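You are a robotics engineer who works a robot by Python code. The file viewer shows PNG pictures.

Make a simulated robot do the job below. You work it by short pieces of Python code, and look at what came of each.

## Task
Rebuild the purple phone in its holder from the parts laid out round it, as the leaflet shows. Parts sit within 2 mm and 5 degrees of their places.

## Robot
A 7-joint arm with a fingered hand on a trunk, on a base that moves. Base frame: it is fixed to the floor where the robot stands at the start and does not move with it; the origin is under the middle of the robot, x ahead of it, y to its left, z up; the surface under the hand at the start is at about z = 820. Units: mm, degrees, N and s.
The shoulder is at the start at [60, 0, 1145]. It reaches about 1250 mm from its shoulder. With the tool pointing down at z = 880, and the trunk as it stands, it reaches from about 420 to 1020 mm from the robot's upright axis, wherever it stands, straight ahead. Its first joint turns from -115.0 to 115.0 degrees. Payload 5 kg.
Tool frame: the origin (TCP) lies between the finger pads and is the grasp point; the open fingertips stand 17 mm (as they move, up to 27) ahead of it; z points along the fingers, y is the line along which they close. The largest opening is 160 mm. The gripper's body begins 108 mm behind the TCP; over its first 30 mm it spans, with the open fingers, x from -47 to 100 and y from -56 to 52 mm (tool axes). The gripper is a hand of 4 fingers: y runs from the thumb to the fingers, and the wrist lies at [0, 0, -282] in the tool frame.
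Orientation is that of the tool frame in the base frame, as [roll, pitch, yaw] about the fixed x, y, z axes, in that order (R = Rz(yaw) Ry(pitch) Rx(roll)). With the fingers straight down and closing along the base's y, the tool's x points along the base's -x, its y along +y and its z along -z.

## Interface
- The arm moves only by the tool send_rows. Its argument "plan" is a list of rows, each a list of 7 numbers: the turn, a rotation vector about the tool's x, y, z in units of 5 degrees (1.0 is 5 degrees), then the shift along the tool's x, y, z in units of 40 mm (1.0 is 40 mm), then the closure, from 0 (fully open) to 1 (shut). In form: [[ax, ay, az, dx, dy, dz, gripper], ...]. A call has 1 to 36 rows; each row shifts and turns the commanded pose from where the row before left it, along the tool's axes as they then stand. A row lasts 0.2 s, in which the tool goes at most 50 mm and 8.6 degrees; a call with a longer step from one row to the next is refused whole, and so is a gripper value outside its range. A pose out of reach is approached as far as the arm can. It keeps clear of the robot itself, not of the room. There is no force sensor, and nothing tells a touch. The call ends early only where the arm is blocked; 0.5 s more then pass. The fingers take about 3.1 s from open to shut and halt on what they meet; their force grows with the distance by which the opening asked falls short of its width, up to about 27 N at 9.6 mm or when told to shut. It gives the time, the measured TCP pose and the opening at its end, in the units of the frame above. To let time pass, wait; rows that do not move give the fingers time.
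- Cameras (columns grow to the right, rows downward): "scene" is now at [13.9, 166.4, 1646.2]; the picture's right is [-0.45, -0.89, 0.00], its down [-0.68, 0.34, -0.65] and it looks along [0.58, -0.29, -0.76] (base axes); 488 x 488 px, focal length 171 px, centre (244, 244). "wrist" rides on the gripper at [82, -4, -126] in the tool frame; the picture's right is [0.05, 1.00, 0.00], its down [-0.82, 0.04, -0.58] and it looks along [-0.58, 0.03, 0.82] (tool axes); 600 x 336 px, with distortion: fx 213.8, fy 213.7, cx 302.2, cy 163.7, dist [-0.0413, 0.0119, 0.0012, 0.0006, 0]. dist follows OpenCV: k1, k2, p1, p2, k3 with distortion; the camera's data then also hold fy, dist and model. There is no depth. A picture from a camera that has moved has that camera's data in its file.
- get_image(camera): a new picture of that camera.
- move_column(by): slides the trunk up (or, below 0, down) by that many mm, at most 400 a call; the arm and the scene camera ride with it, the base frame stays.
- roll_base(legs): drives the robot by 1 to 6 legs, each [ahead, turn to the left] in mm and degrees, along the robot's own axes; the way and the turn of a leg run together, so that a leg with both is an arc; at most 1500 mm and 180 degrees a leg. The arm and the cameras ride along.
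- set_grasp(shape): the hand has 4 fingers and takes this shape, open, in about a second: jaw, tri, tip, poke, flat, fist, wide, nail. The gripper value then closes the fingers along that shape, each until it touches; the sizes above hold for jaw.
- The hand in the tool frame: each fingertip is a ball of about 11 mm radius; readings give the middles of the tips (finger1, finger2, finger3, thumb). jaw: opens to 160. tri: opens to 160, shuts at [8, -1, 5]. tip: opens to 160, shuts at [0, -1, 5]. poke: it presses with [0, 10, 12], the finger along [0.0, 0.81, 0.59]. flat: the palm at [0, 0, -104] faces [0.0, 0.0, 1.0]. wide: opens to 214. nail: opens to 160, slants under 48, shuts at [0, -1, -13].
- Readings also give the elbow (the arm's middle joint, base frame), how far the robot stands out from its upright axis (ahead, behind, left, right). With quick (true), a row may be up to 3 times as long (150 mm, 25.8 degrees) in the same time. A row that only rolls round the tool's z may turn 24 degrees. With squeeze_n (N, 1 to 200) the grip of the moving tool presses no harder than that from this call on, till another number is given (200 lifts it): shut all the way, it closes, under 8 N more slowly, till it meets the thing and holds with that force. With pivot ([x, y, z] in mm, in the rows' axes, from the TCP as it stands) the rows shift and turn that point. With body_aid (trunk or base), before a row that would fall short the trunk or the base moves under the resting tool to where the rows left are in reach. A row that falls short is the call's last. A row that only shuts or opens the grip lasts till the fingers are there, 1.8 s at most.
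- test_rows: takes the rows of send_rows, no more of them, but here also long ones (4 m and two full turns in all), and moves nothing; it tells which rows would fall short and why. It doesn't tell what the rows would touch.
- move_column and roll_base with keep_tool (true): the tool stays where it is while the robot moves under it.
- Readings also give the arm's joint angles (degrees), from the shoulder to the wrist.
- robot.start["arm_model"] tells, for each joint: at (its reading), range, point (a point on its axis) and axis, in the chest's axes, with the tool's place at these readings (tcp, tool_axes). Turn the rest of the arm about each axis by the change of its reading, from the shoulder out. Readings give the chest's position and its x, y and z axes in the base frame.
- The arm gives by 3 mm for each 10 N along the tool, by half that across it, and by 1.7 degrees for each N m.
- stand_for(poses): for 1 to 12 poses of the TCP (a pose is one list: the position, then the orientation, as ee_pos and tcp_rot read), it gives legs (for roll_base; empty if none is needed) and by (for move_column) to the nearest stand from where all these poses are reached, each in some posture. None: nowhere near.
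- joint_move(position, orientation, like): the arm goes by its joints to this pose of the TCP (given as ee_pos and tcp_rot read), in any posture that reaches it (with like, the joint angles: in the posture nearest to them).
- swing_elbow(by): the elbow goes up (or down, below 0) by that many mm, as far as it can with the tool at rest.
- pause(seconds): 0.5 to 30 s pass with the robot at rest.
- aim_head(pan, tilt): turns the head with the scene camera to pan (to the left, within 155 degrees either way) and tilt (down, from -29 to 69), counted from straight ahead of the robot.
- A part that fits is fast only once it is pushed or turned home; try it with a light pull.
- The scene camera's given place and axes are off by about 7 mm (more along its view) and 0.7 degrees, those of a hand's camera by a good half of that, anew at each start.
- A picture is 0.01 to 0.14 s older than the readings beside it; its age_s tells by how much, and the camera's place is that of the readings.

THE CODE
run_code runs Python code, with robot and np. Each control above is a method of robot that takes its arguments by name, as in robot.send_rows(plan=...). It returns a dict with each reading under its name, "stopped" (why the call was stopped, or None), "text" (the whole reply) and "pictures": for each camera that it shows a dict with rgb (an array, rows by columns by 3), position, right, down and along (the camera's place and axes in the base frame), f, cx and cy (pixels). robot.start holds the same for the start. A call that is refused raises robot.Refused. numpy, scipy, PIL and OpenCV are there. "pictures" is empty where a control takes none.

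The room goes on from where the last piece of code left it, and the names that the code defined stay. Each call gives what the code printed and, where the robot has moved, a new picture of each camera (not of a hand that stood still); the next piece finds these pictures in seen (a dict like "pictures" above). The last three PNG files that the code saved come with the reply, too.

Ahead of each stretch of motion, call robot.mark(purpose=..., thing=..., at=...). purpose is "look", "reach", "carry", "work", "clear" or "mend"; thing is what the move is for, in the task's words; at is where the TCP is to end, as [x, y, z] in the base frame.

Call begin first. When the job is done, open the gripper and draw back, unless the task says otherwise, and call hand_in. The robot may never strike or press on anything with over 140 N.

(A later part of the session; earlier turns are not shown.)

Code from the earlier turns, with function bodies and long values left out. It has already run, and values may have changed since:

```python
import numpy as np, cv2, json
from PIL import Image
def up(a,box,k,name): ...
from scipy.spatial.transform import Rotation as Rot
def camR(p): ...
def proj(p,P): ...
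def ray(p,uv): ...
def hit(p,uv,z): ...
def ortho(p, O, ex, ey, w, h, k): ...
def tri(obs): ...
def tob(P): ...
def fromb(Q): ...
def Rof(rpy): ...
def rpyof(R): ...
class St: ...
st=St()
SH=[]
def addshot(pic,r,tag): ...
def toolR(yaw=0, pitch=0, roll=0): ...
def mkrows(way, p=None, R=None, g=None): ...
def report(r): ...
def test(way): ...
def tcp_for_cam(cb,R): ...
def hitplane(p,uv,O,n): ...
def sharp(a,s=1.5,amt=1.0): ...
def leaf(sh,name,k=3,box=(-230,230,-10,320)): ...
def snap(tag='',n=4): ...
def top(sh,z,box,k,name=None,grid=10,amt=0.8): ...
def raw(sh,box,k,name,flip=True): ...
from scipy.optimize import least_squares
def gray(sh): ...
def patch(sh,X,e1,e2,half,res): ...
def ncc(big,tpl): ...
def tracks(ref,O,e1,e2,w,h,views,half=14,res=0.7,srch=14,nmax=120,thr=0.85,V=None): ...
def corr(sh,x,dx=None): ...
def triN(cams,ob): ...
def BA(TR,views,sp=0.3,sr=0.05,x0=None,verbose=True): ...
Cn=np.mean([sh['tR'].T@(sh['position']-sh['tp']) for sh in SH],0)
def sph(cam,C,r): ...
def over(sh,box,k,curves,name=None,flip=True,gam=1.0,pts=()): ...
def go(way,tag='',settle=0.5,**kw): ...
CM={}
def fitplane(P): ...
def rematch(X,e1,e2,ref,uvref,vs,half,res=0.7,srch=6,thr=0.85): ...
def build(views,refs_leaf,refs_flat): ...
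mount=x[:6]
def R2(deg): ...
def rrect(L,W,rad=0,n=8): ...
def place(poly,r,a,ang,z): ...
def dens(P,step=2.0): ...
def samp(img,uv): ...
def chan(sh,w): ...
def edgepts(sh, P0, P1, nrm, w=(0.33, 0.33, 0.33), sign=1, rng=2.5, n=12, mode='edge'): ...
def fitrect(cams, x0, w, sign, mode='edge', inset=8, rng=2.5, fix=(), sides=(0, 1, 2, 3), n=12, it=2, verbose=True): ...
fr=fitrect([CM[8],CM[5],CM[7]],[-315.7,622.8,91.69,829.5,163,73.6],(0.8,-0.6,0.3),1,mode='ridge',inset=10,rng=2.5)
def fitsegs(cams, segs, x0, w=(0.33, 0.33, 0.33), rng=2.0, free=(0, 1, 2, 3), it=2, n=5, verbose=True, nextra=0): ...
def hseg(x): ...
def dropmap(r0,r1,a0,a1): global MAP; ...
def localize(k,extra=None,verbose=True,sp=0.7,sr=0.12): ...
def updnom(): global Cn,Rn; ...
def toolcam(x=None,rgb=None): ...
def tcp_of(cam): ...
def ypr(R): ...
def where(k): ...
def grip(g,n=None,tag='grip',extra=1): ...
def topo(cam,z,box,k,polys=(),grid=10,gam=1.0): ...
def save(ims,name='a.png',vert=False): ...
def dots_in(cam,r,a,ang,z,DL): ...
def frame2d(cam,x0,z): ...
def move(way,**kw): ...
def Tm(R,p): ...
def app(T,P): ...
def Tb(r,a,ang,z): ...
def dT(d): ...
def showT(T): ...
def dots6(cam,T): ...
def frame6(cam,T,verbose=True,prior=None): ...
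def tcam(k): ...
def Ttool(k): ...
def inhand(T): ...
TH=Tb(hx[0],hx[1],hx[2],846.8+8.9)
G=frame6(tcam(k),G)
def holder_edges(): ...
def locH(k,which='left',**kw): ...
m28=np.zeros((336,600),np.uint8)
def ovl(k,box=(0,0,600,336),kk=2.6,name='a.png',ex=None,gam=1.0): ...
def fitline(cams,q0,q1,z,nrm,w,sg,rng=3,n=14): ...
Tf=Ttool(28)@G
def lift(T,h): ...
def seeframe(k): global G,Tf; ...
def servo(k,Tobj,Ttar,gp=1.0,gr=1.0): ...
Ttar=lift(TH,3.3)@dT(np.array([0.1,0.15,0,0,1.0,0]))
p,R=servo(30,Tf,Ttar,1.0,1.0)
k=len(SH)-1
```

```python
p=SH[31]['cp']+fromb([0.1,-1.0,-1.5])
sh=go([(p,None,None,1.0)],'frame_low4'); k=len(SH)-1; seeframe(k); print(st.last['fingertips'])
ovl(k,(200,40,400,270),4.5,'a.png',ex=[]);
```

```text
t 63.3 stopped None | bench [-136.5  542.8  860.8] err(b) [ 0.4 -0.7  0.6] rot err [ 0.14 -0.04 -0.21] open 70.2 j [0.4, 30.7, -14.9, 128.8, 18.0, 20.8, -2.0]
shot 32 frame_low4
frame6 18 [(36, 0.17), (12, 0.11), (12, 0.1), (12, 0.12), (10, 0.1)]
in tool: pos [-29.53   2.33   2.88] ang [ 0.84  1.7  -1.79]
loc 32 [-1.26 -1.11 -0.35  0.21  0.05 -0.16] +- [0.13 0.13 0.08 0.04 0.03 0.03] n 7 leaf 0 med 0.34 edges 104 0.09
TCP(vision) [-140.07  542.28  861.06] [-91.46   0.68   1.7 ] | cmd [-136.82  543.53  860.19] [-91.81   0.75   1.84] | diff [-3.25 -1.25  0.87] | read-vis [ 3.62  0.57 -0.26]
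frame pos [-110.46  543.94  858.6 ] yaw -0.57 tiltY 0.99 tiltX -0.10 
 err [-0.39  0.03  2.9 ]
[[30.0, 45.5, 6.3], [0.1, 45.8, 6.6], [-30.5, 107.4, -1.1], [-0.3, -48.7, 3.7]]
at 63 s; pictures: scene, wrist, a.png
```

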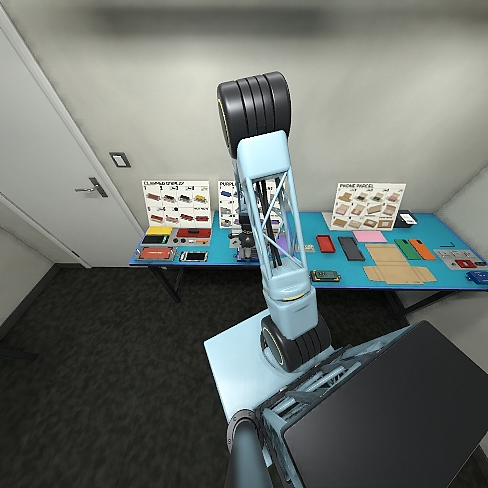

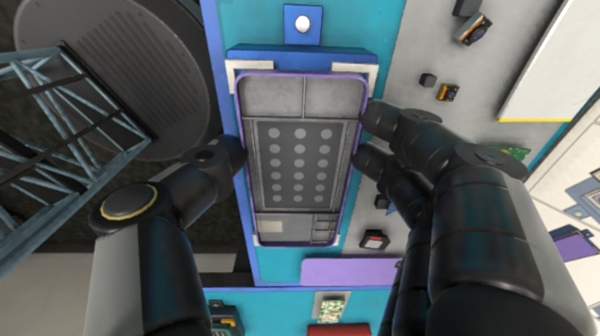

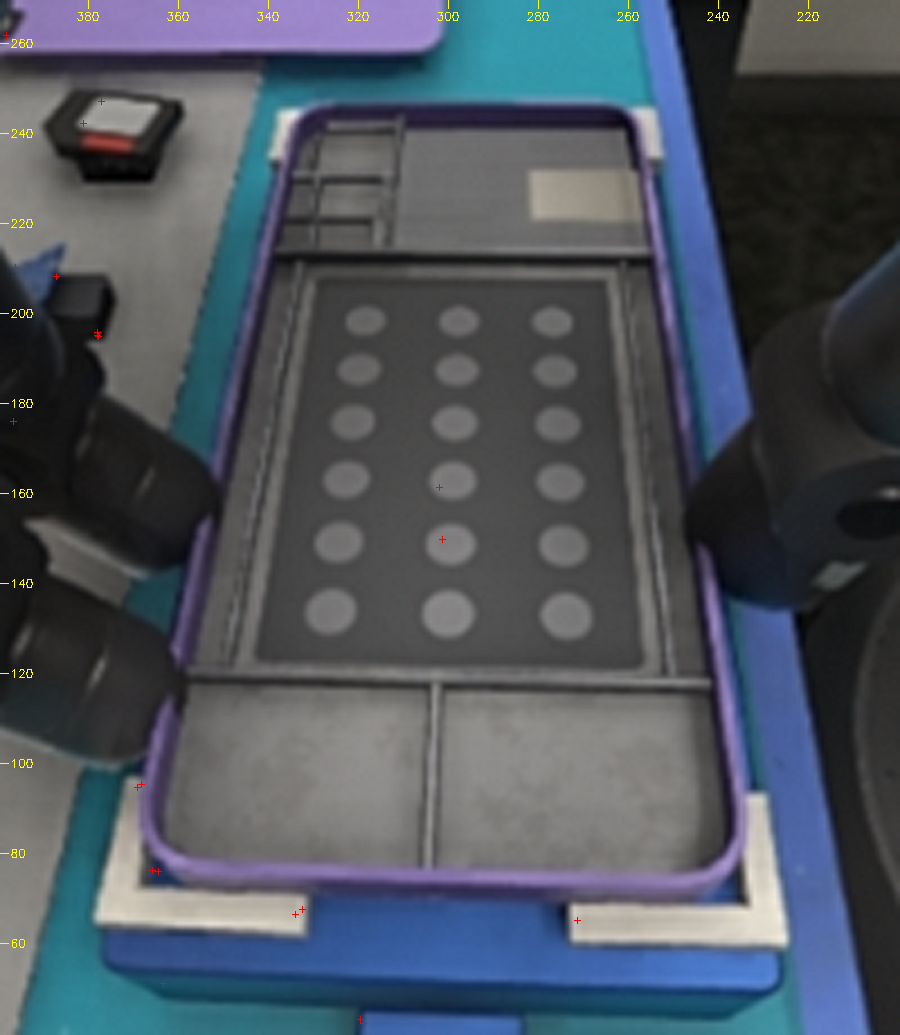

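```python
r=move([(SH[32]['cp']+fromb([0.4,0,-1.6]),None,None,1.0)]); report(r)
robot.mark(purpose='clear',thing='phone frame',at=(st.p+[0,0,25]).tolist())
sh=grip(0.46,None,'frame_rel'); k=len(SH)-1
SH[k]['mask']=m28; locH(k,sp=2.5); where(k)
SH[k]['mask']=None; CM[k]['mask']=None; Tf=frame6(CM[k],TH); print(showT(Tf))
ovl(k,(200,40,400,270),4.5,'a.png',ex=[]);
```

```text
t 63.9 stopped None | bench [-136.5  542.8  860.4] err(b) [-0.1 -0.7  1.8] rot err [ 0.14 -0.04 -0.21] open 70.2 j [0.5, 30.8, -14.8, 128.8, 18.1, 20.7, -2.0]
t 65.4 stopped None | bench [-134.2  542.6  859.1] err(b) [ 2.2 -0.9  0.5] rot err [ 0.14 -0.14 -0.32] open 87.1 j [0.4, 30.9, -14.9, 128.9, 18.0, 20.6, -2.0]
tips [[29.6, 54.0, 5.4], [-0.2, 54.8, 6.3], [-29.8, 121.4, -11.2], [0.2, -55.5, 3.4]]
shot 33 frame_rel
loc 33 [-0.82 -0.92 -0.97  0.22  0.03 -0.1 ] +- [0.14 0.14 0.08 0.04 0.03 0.03] n 7 leaf 0 med 0.4 edges 106 0.13
TCP(vision) [-140.03  542.24  859.57] [-91.46   0.74   1.82] | cmd [-136.42  543.53  858.59] [-91.81   0.75   1.84] | diff [-3.61 -1.29  0.98] | read-vis [ 5.81  0.38 -0.47]
frame6 18 [(36, 0.12), (12, 0.11), (12, 0.08), (12, 0.14), (12, 0.1)]
pos [-110.22  543.62  856.26] yaw -0.62 tiltY 0.23 tiltX -0.14
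at 65 s; pictures: scene, wrist, a.png
```

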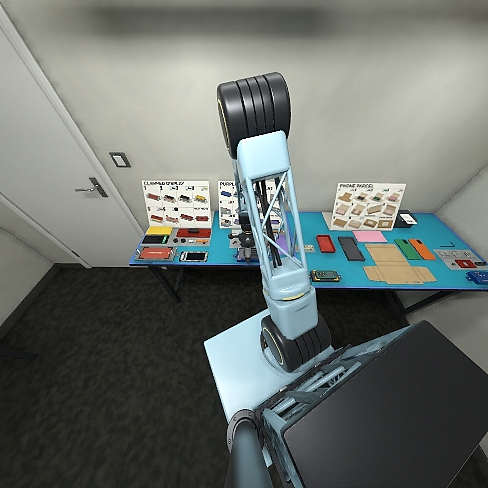

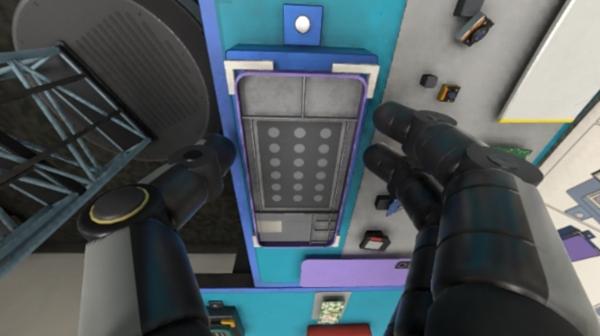

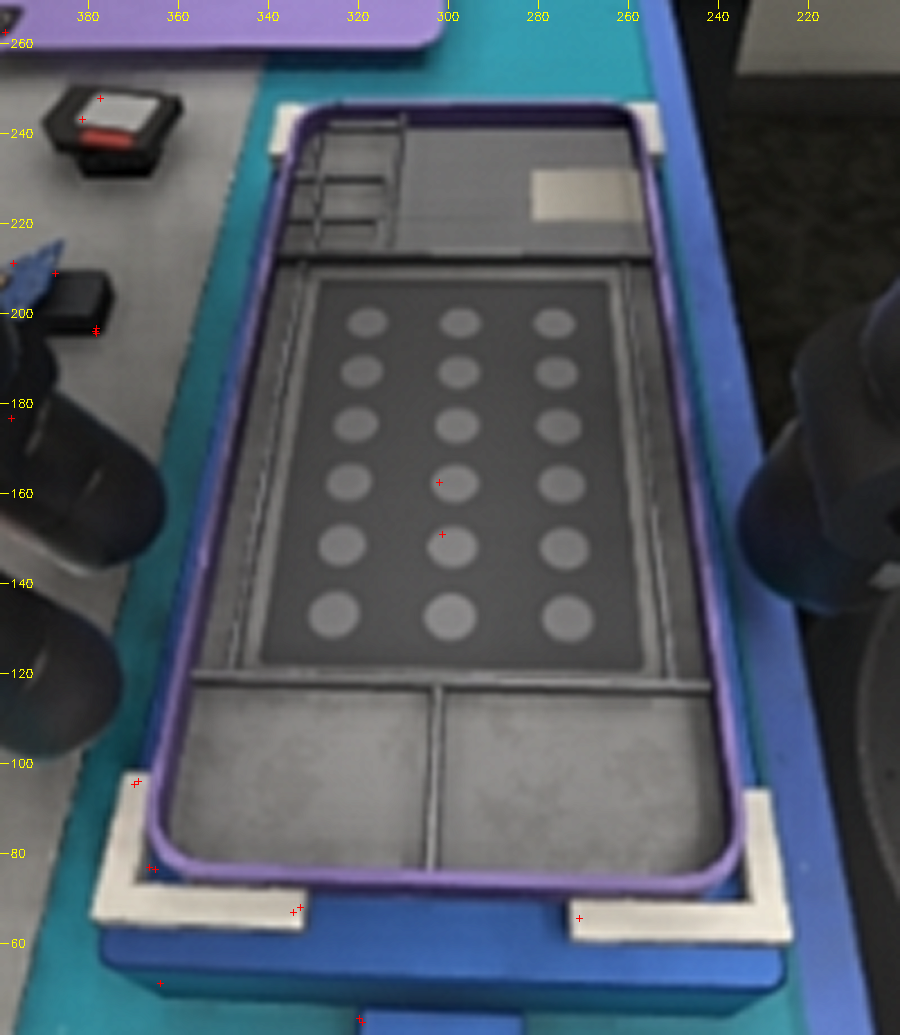

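```python
def localcam(cam,T):
    # camera re-expressed so that the object's local frame coincides with bench coordinates (origin 0)
    M=Tb(0,0,0,0)@np.linalg.inv(T); d=dict(cam); d['position']=app(M,cam['position']); R=camR(cam)@M[:3,:3].T; d['right'],d['down'],d['along']=R; d['mask']=None; return d
FC={}
for k,ini in ((5,fr),(8,fr),(9,[-320.9,592.77,91]),(10,[-320.9,592.77,91]),(14,[-315.75,592.55,90.77]),(17,[-315.9,592.2,90.56]),(24,[-307,500,91.04])):
    c=dict(CM[k]); c['mask']=None; T=Tb(*ini[:3],830.25)
    if k!=5: T=frame6(c,T,False)
    FC[k]=localcam(c,T); print(k,tob(FC[k]['position']).round(1))
FC[33]=localcam(CM[33],Tf)
save([np.hstack([topo(FC[k],z,(25,86,-40,40),6.2) for k in (10,14,33,5)]) for z in (-6.85,-3.5)],'a.png',True)
save([np.hstack([topo(FC[k],z,(-86,-40,-40,40),6.2) for k in (8,17,24,33,5)]) for z in (-6.85,-3.5)],'b.png',True)
```

```text
5 [  12.5 -288.3  231.3]
8 [-89.5  -4.6 181.2]
9 [-48.4  -5.3 152.2]
10 [-48.6  -7.  128.4]
14 [-67.7  -4.3 127.6]
17 [-73.3  -3.3 170.1]
24 [-106.    -2.8  142.5]
at 65 s; pictures: a.png, b.png
```

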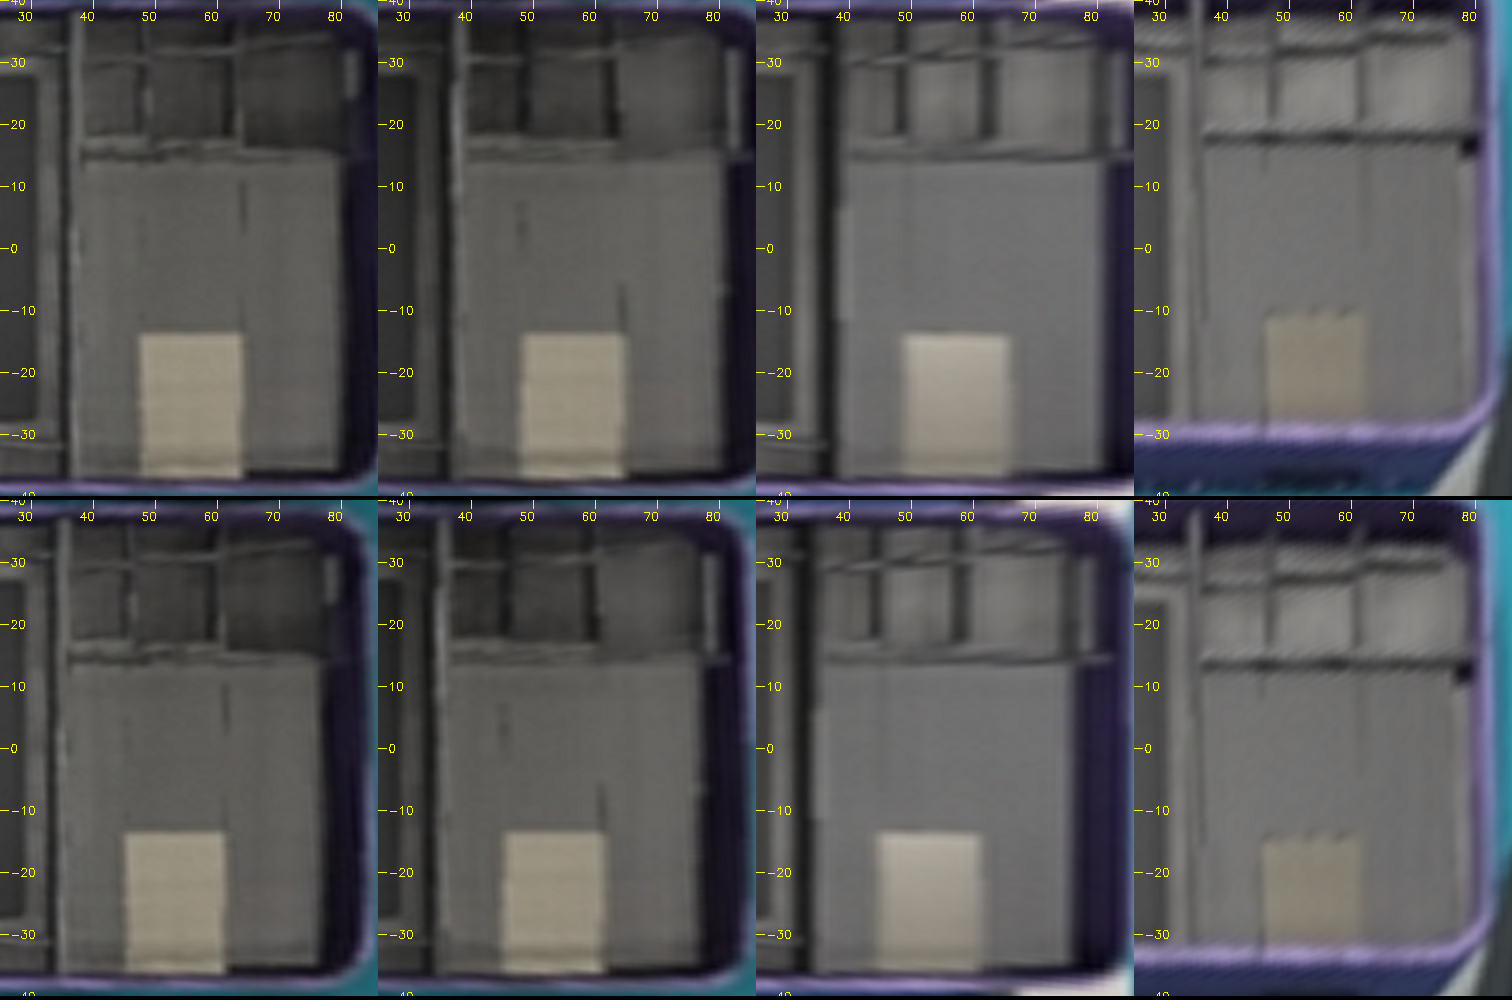

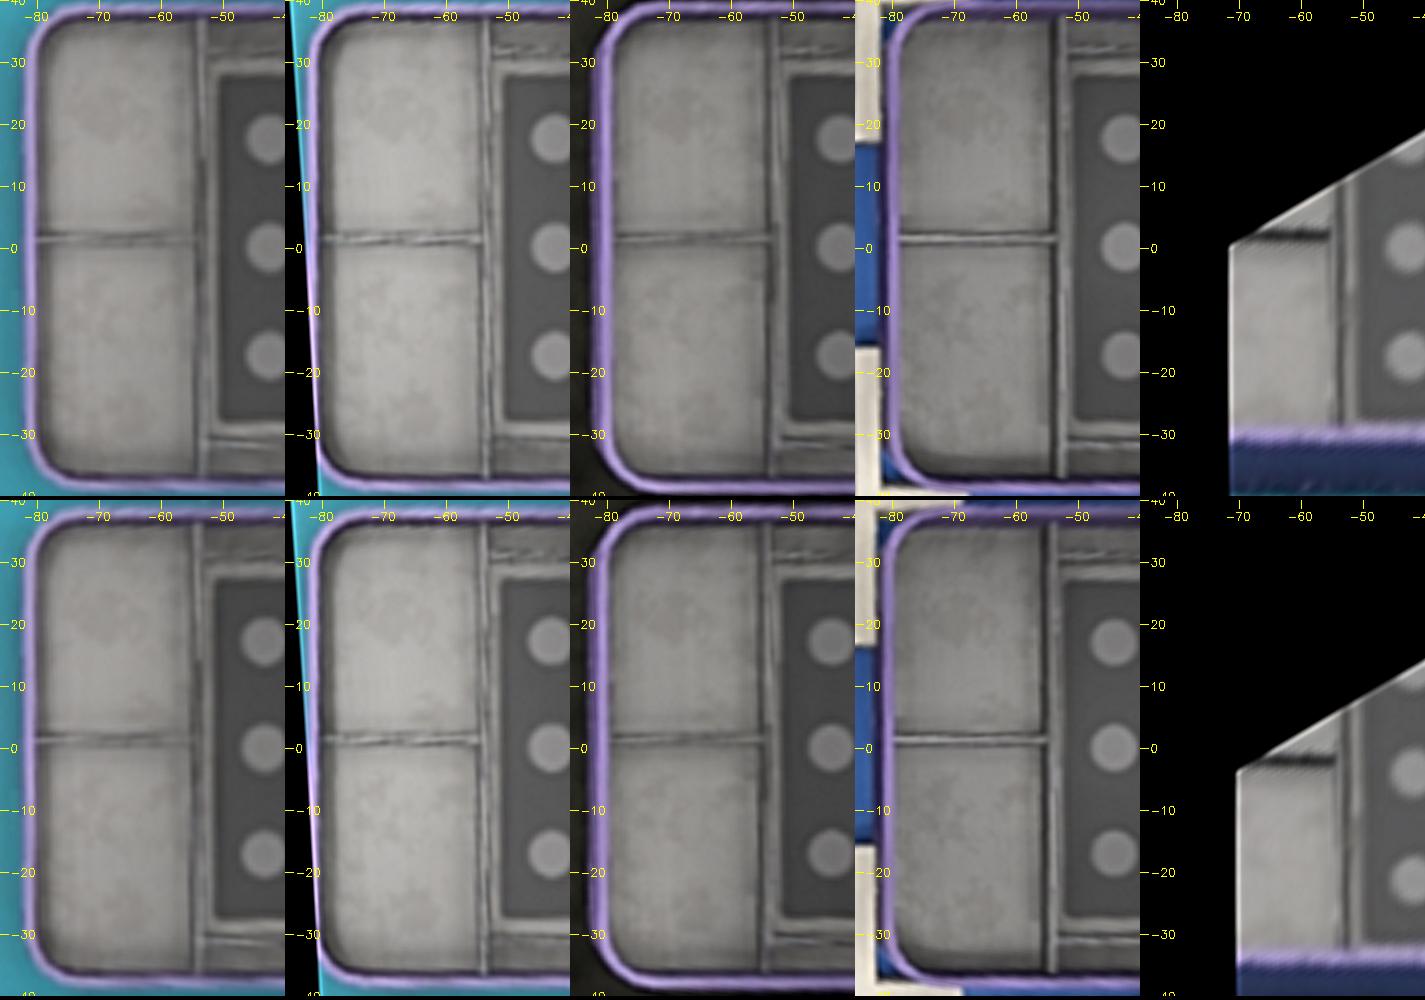

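```python
tc=toolcam(mount+np.array([-2.3,0,0,0,0,0]))
def onx(uv,x): return hitplane(tc,uv,np.array([x,0,0.]),np.array([1.,0,0]))[0].round(1)
print('finger DIP',onx([403,172],10),'ellipse',[onx(u,10) for u in([420,174],[386,168],[398,161],[408,184])])
print('thumb DIP',onx([194,157],12),'ellipse',[onx(u,12) for u in([218,155],[170,165],[195,146],[190,171])])
print('thumb IP',onx([118,208],14),onx([80,228],14))
print('nail corners',onx([345,157],6),onx([343,160],6),onx([252,148],7),onx([254,151],7))
a=over(SH[19],(325,140,425,205),11,[],gam=0.5); b=over(SH[19],(165,135,265,200),11,[],gam=0.5); save([a,b],'a.png',True)
save([topo(CM[5],831.5,(-175,0,685,775),8),topo(CM[7],831.5,(-175,0,685,775),8)],'b.png',True)
```

```text
finger DIP [ 10.   56.8 -26.4] ellipse [array([ 10. ,  66. , -27.6]), array([ 10. ,  48.2, -23.3]), array([ 10. ,  58. , -15.6]), array([ 10. ,  55.4, -36.6])]
thumb DIP [ 12.  -57.9 -23.5] ellipse [array([ 12. , -45.8, -20.5]), array([ 12. , -67. , -31.6]), array([ 12. , -62.1, -12.1]), array([ 12. , -54.8, -35.8])]
thumb IP [ 14.  -70.9 -63.3] [ 14.  -77.5 -73.1]
nail corners [ 6.  28.1 -7.7] [  6.   26.3 -11.2] [  7.  -30.6  -3.5] [  7.  -28.7  -7. ]
at 65 s; pictures: a.png, b.png
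```

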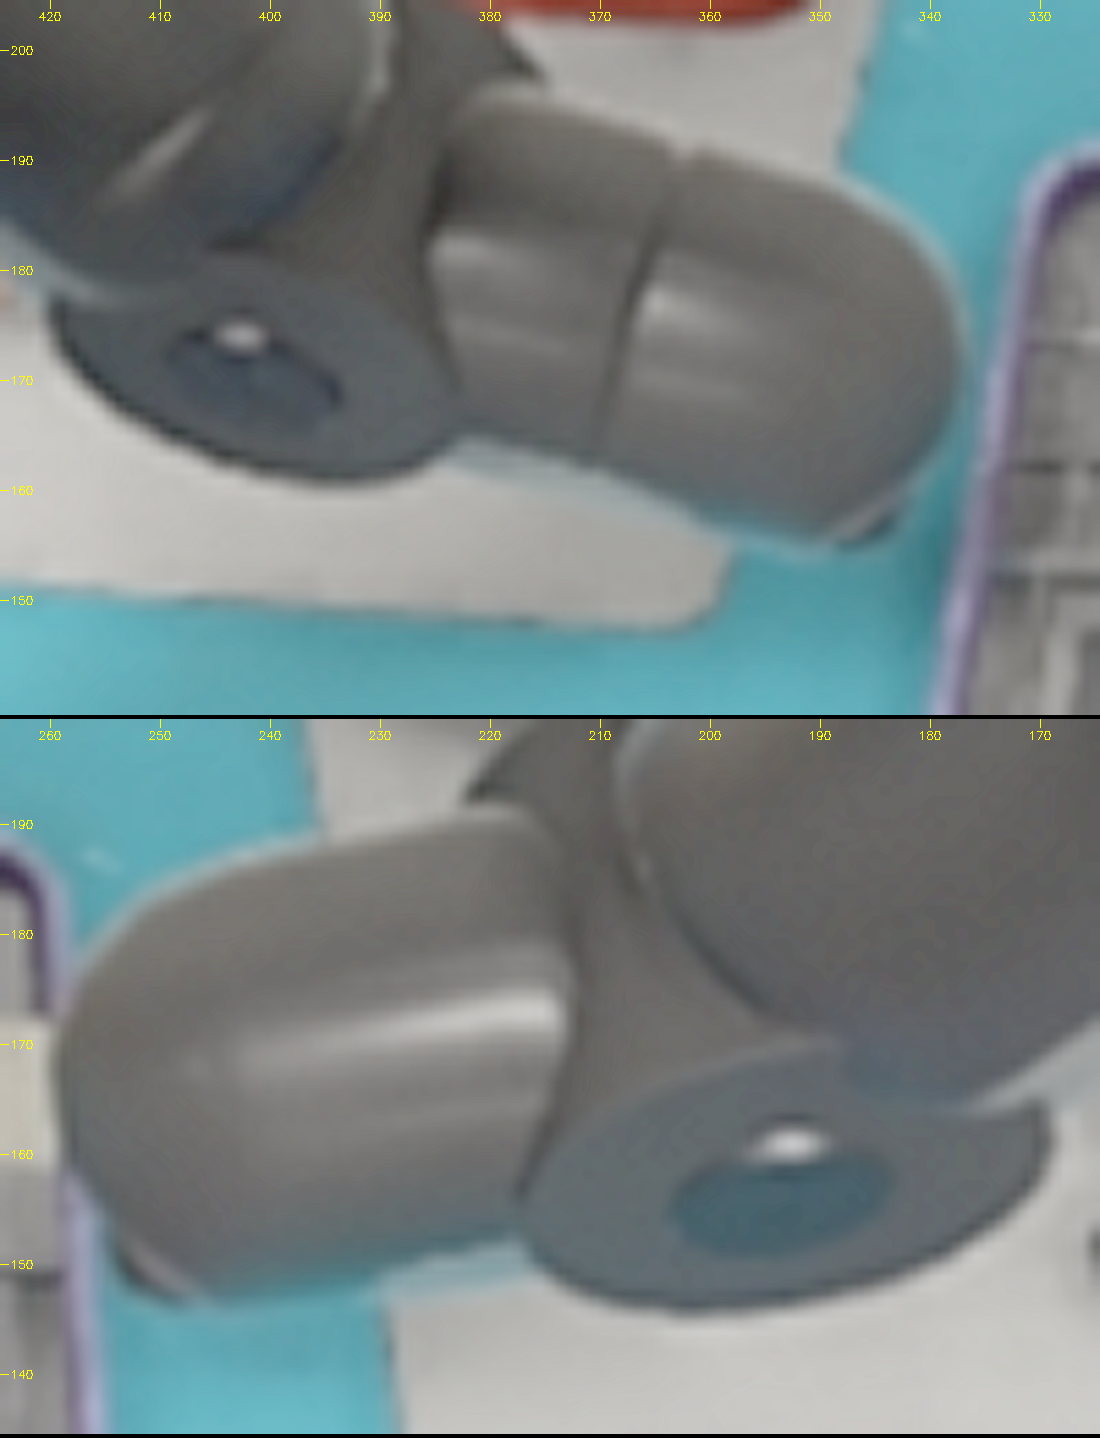

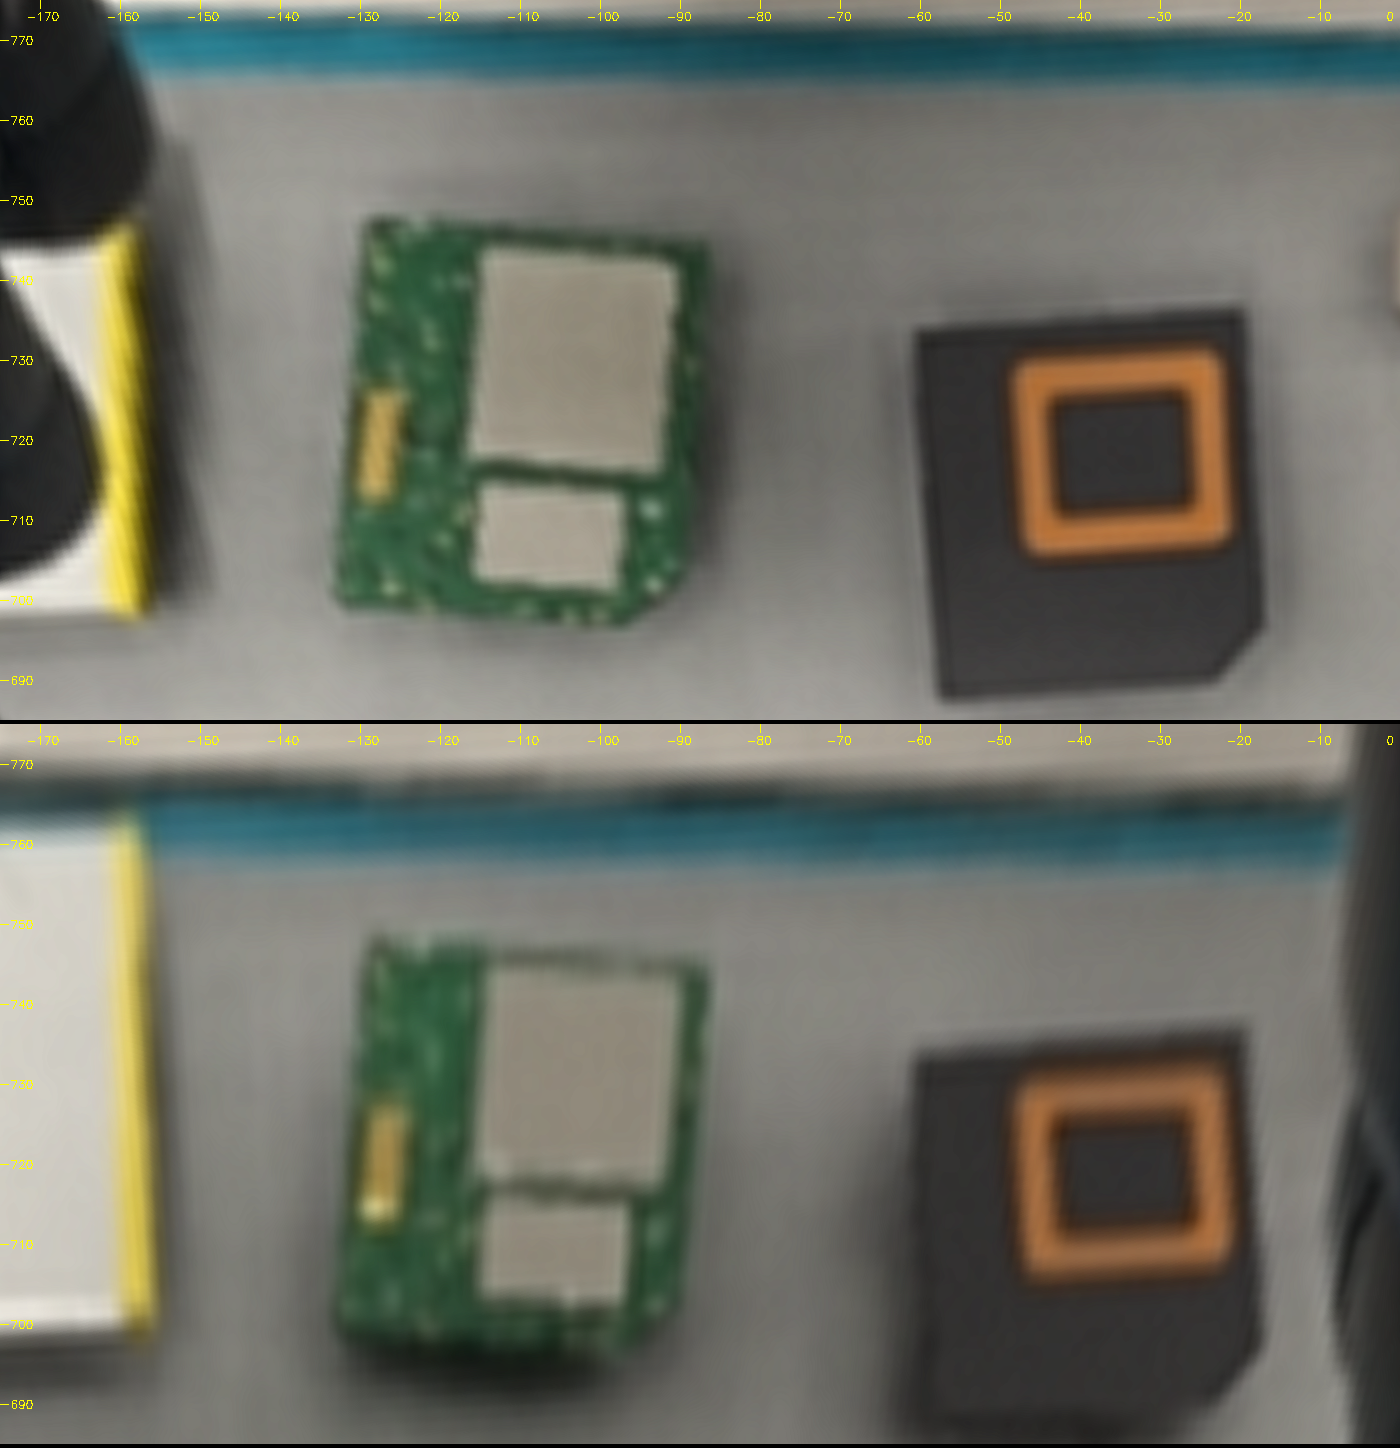

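```python
def handeye(ks,w=None):
    # reading tool pose = Wd * visionCam * inv(camInTool)
    def f(x,parts=False):
        Wd=Tm(np.eye(3),fromb([-150,600,860]))@dT(x[6:])@Tm(np.eye(3),-fromb([-150,600,860])); tc=toolcam(x[:6]); o=[]
        for k in ks:
            c=CM[k]; R=camR(c).T@camR(tc); p=c['position']-R@tc['position']; T=Wd@Tm(R,p)
            # second, independent reading: the camera place given with the picture
            c0=toolcam(np.zeros(6)); R0=camR(SH[k]).T@camR(c0); p0=SH[k]['position']-R0@c0['position']
            for pp,RR in ((SH[k]['tp'],SH[k]['tR']),(p0,R0)):
                o.append(np.r_[tob(T[:3,3]-pp)/0.8,np.degrees(Rot.from_matrix(RR.T@T[:3,:3]).as_rotvec())/0.15])
        return np.array(o) if parts else np.r_[np.concatenate(o),x[:3]/4,x[3:6]/0.5,x[6:9]/4,x[9:]/0.3]
    o=least_squares(f,np.r_[mount,np.zeros(6)]); sd=np.sqrt(np.diag(np.linalg.inv(o.jac.T@o.jac)))
    print('mount',o.x[:6].round(2),sd[:6].round(2),'\nworld',tob(o.x[6:9]).round(2),o.x[9:].round(2),sd[6:].round(2)); pr=f(o.x,True); print('rms tcp',(pr[0::2].std(0)*([.8]*3+[.15]*3)).round(2),'cam',(pr[1::2].std(0)*([.8]*3+[.15]*3)).round(2))
    return o.x
updnom(); print(Cn)
ks=[k for k in CM]
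he=handeye(ks); print(toolcam(he[:6])['position'],toolcam()['position'])
```

```text
[  80.89387355   -2.74039488 -125.43254447]
mount [ 0.44 -2.81  5.85  0.03  0.11 -0.13] [0.19 0.46 0.59 0.03 0.04 0.04] 
world [ 2.15 -1.33 -0.43] [-0.09  0.1   0.09] [0.2  0.18 0.73 0.03 0.03 0.05]
rms tcp [0.87 0.45 0.65 0.09 0.07 0.09] cam [0.76 0.72 0.72 0.06 0.06 0.08]
[  79.83348692   -2.24230654 -119.03128637] [  78.88012276   -0.47146144 -119.48376306]
at 65 s; pictures: none, as the robot has not moved
```

```python
mount=he[:6].copy(); OFF=he[6:9].copy()
def corr(sh,x,dx=None):
    d=dict(sh); R=camR(sh); xx=x if dx is None else x+dx
    d['position']=sh['position']+R.T@xx[:3]-(OFF if 'cp' in sh else 0); R2_=Rot.from_rotvec(np.radians(xx[3:6])).as_matrix().T@R
    d['right'],d['down'],d['along']=R2_; return d
TF=Tf.copy()
def fmask(sh):
    # rough mask of the fingers from the tip readings
    tc=toolcam(); m=np.zeros((336,600),np.uint8); tp=np.array(sh['tips'])
    for i,t in enumerate(tp):
        sg=-1 if i==3 else 1; ay=abs(t[1]); rad=14.5 if i==3 else 12.5
        if sh['shape']=='nail' and i in(1,3) and t[2]<-5: chain=[t,t+[0,sg*23,-14.5],[t[0],sg*(0.55*ay+50),-62],[t[0],sg*45,-115]]
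        elif ay>100: chain=[t,t+[0,-8,-25],t+[0,-28,-62],[t[0],45,-115]]
        else: chain=[t,[t[0],sg*(0.7*ay+33),t[2]-23],[t[0],sg*(0.35*ay+60),-55],[t[0],sg*45,-115]]
        chain=np.array(chain,float)
        for j,(a,b) in enumerate(zip(chain[:-1],chain[1:])):
            for u in np.linspace(0,1,7):
                c=sph(tc,a+(b-a)*u,rad+[0,3,6][j]*1.0+u*2)
                if np.isfinite(c).all(): cv2.fillPoly(m,[np.clip(c,-2000,2000).astype(np.int32)],1)
    return m
def loc(k=None,which='outer',**kw):
    k=len(SH)-1 if k is None else k
    SH[k]['mask']=fmask(SH[k]); locH(k,which,**kw); where(k); return k
r=move([(st.p+[0,0,28],None,0.3,10)])
r=robot.set_grasp(shape='nail'); st.g=0
robot.mark(purpose='work',thing='phone frame, press it home',at=fromb([-120,544,851]).tolist())
sh=go([(fromb([-119,544,866]),toolR(-0.9,0,0),0.85,10,6.5)],'press0'); print(st.last['fingertips']); k=loc()
im=sh['rgb'].copy(); im[sh['mask']>0]=im[sh['mask']>0]//2+[100,0,0]; Image.fromarray(im).resize((1200,672)).save('a.png')
raw(sh,(170,90,450,220),5.5,'b.png');
```

```text
t 71.2 stopped None | bench [-117.6  543.5  866.5] err(b) [ 1.4 -0.5  0.5] rot err [ 0.   0.2 -0.2] open 26.5 j [22.4, 29.8, 7.5, 128.1, -9.8, 22.8, -69.7]
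shot 34 press0
[[30.1, 122.3, -13.3], [-0.3, 22.5, -11.3], [-29.8, 121.2, -12.3], [0.0, -27.9, -13.3]]
loc 34 [0.73 0.55 0.58 0.14 0.02 0.11] +- [0.18 0.15 0.09 0.03 0.05 0.02] n 33 leaf 4 med 0.24 edges 198 0.06
TCP(vision) [-119.67  544.84  866.22] [-0.79 -0.29 -0.06] | cmd [-119.  544.  866.] [-0.9 -0.   0. ] | diff [-0.67  0.84  0.22] | read-vis [ 2.09 -1.3   0.28]
at 71 s; pictures: scene, wrist, a.png, b.png
```

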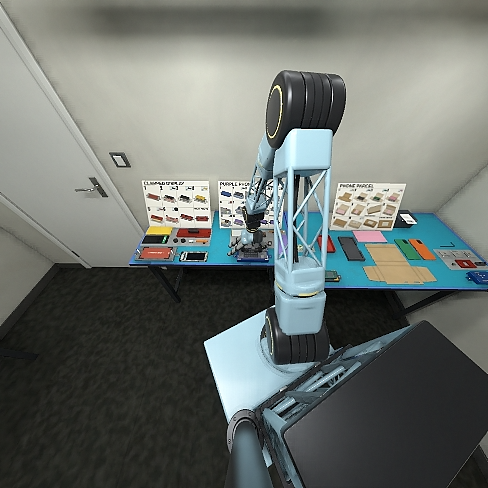

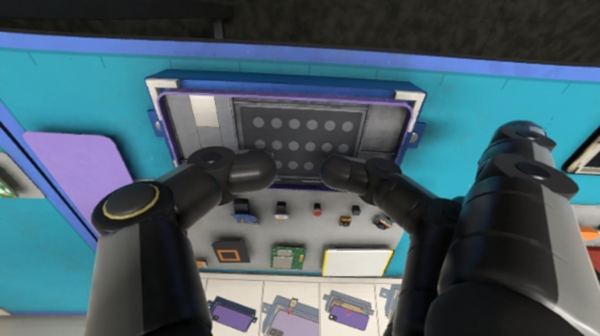

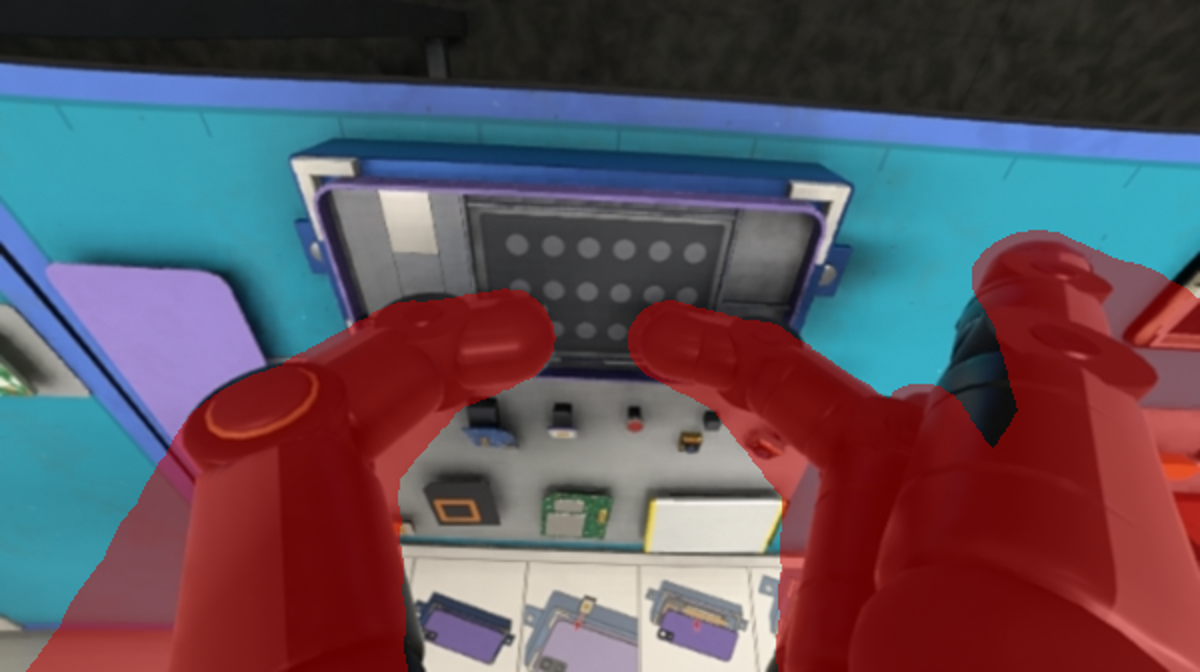

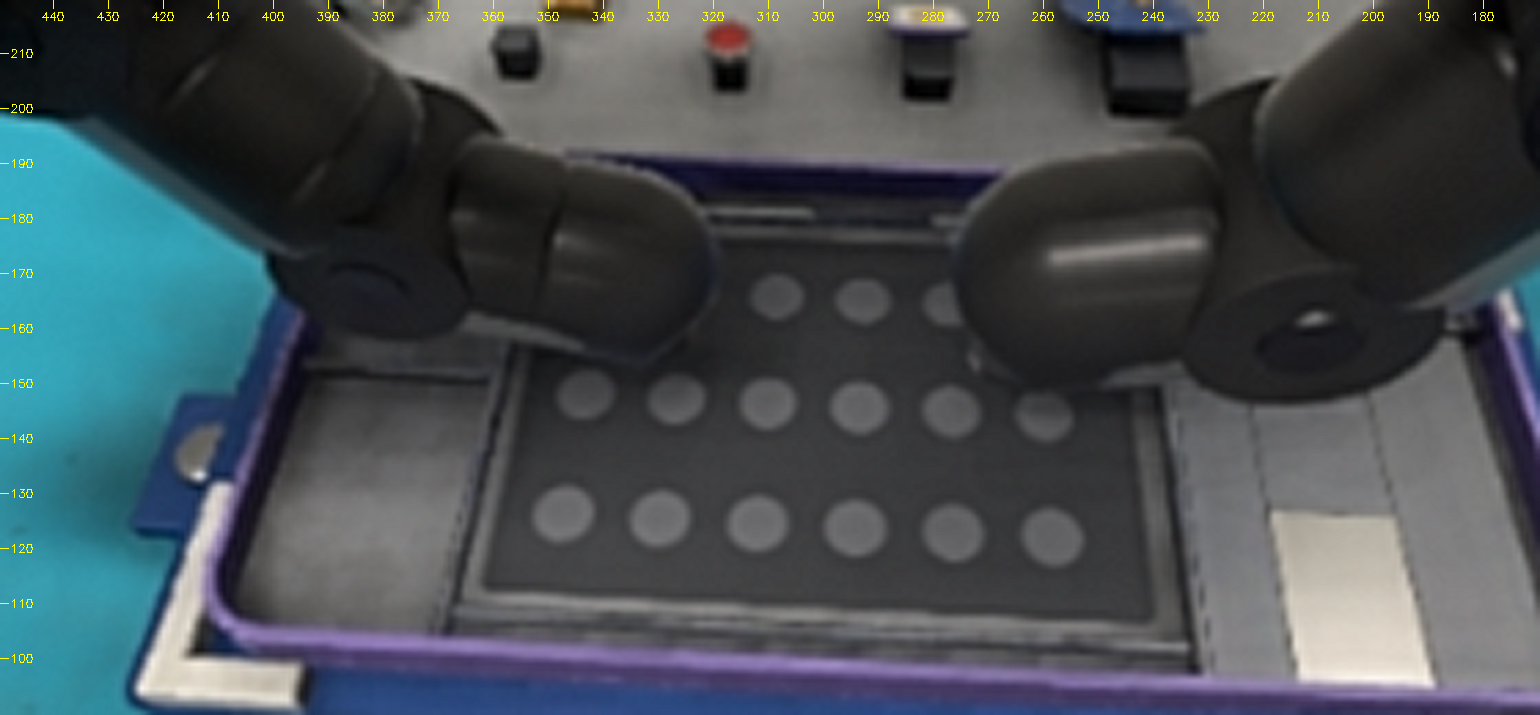

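```python
c=dict(CM[34]); c['mask']=None; T34=frame6(c,TF); print(showT(T34)); FC[34]=localcam(CM[34],T34)
sh=go([(fromb([-119,544,855]),None,None,6),(fromb([-119,544,846.5]),None,None,3)],'press1'); print(st.last['fingertips']); k=loc()
c=dict(CM[k]); c['mask']=None; T35=frame6(c,TF); print(showT(T35)); FC[35]=localcam(CM[35],T35)
over(sh,(230,120,370,200),11,[],'a.png',gam=0.5);
```

```text
frame6 12 [(24, 0.26), (11, 0.11), (8, 0.06), (4, 0.73), (12, 0.14)]
pos [-109.7   544.5   855.92] yaw -0.53 tiltY 0.15 tiltX 0.37
t 73.0 stopped None | bench [-116.   545.6  847.7] err(b) [3.  1.6 1.2] rot err [ 0.1  0.2 -0.2] open 23.8 j [21.9, 32.0, 6.7, 127.9, -10.4, 20.9, -69.2]
shot 35 press1
[[29.2, 122.9, -13.0], [-0.3, 22.5, -11.3], [-29.9, 125.2, -15.8], [0.3, -24.7, -13.6]]
loc 35 [ 0.43 -0.24  0.26  0.09  0.03  0.15] +- [0.18 0.13 0.09 0.03 0.05 0.02] n 24 leaf 1 med 0.15 edges 169 0.06
TCP(vision) [-118.83  546.03  847.99] [-0.82 -0.31 -0.03] | cmd [-119.   544.   846.5] [-0.9 -0.   0. ] | diff [0.17 2.03 1.49] | read-vis [ 2.81 -0.48 -0.29]
frame6 10 [(20, 0.18), (12, 0.06), (8, 0.05), (6, 1.17), (12, 0.09)]
pos [-109.63  544.45  856.18] yaw -0.54 tiltY 0.29 tiltX 0.45
at 73 s; pictures: scene, wrist, a.png
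```

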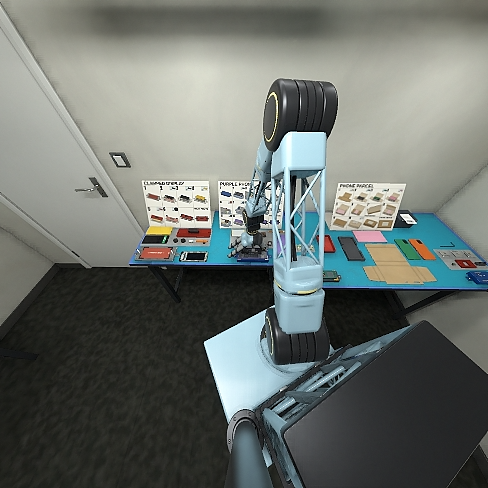

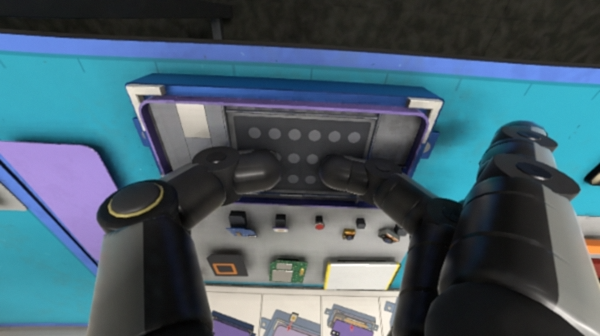

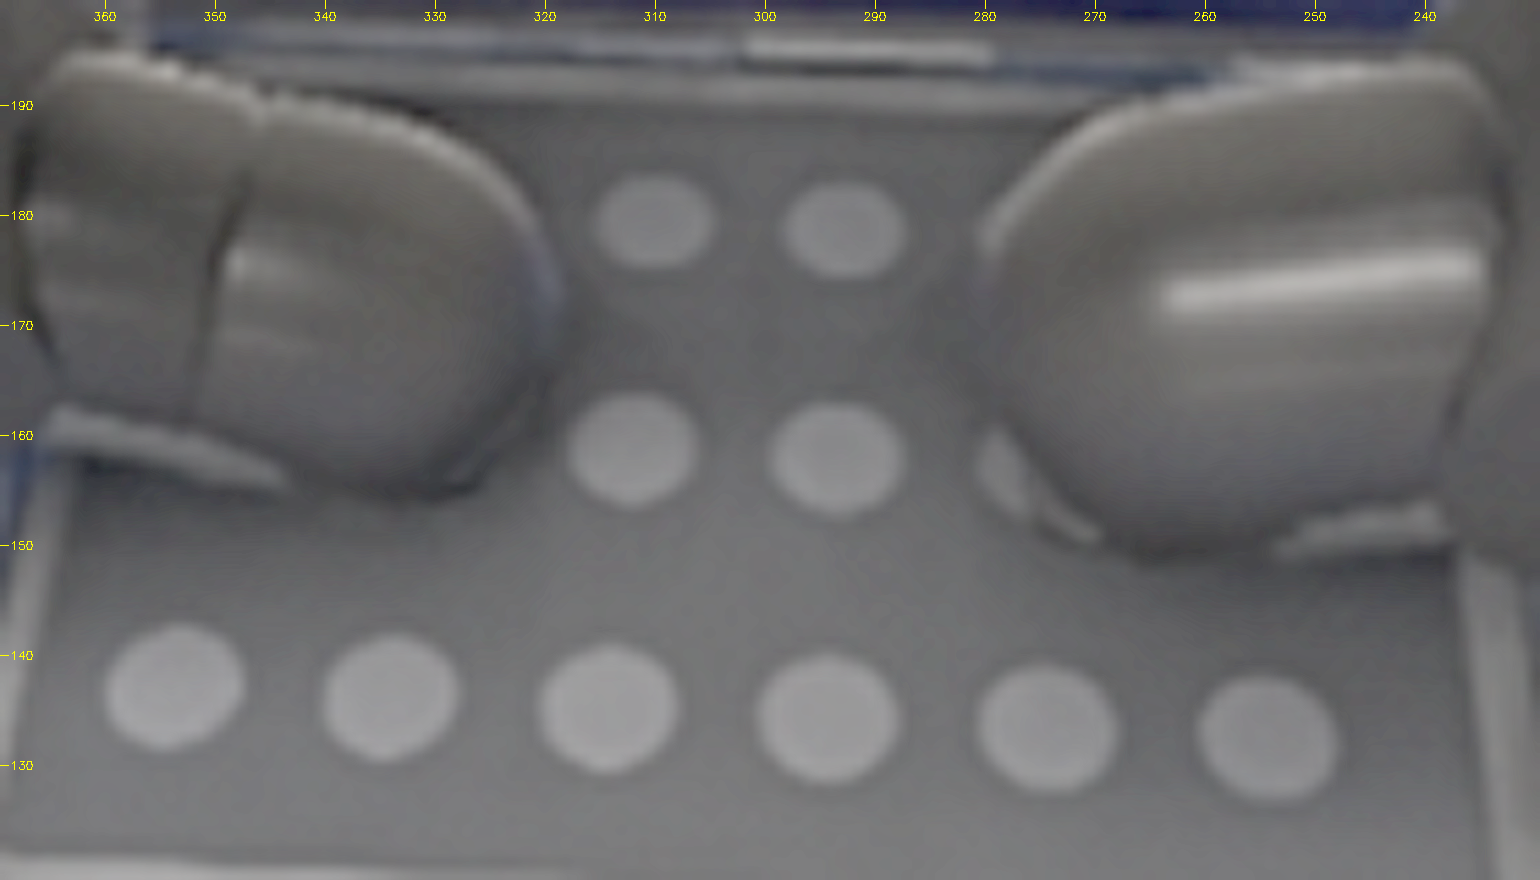

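```python
sh=go([(fromb([-119,544,843]),None,None,2)],'press2'); print(st.last['fingertips']); k=loc()
c=dict(CM[k]); c['mask']=None; T36=frame6(c,TF); print(showT(T36))
def diffim(k1,k2,box,kk=9,gam=0.5): save([over(SH[k1],box,kk,[],gam=gam),over(SH[k2],box,kk,[],gam=gam)],'a.png',True)
diffim(35,36,(220,135,380,200))
```

```text
t 74.4 stopped None | bench [-118.5  543.5  846. ] err(b) [ 0.5 -0.5  3. ] rot err [ 0.   0.2 -0.2] open 25.5 j [21.9, 32.1, 6.7, 128.0, -10.5, 20.6, -69.2]
shot 36 press2
[[29.2, 122.9, -13.0], [-0.2, 21.7, -12.0], [-29.9, 125.2, -15.8], [0.6, -24.7, -14.3]]
loc 36 [0.29 0.57 0.76 0.08 0.   0.09] +- [0.18 0.13 0.09 0.03 0.05 0.03] n 26 leaf 1 med 0.28 edges 173 0.05
TCP(vision) [-119.15  545.74  847.02] [-0.8  -0.27 -0.05] | cmd [-119.  544.  843.] [-0.9 -0.   0. ] | diff [-0.15  1.74  4.02] | read-vis [ 0.67 -2.2  -1.02]
frame6 11 [(22, 0.23), (11, 0.08), (8, 0.14), (6, 0.97), (12, 0.07)]
pos [-109.76  544.23  856.13] yaw -0.46 tiltY 0.17 tiltX 0.50
at 74 s; pictures: scene, wrist, a.png
```

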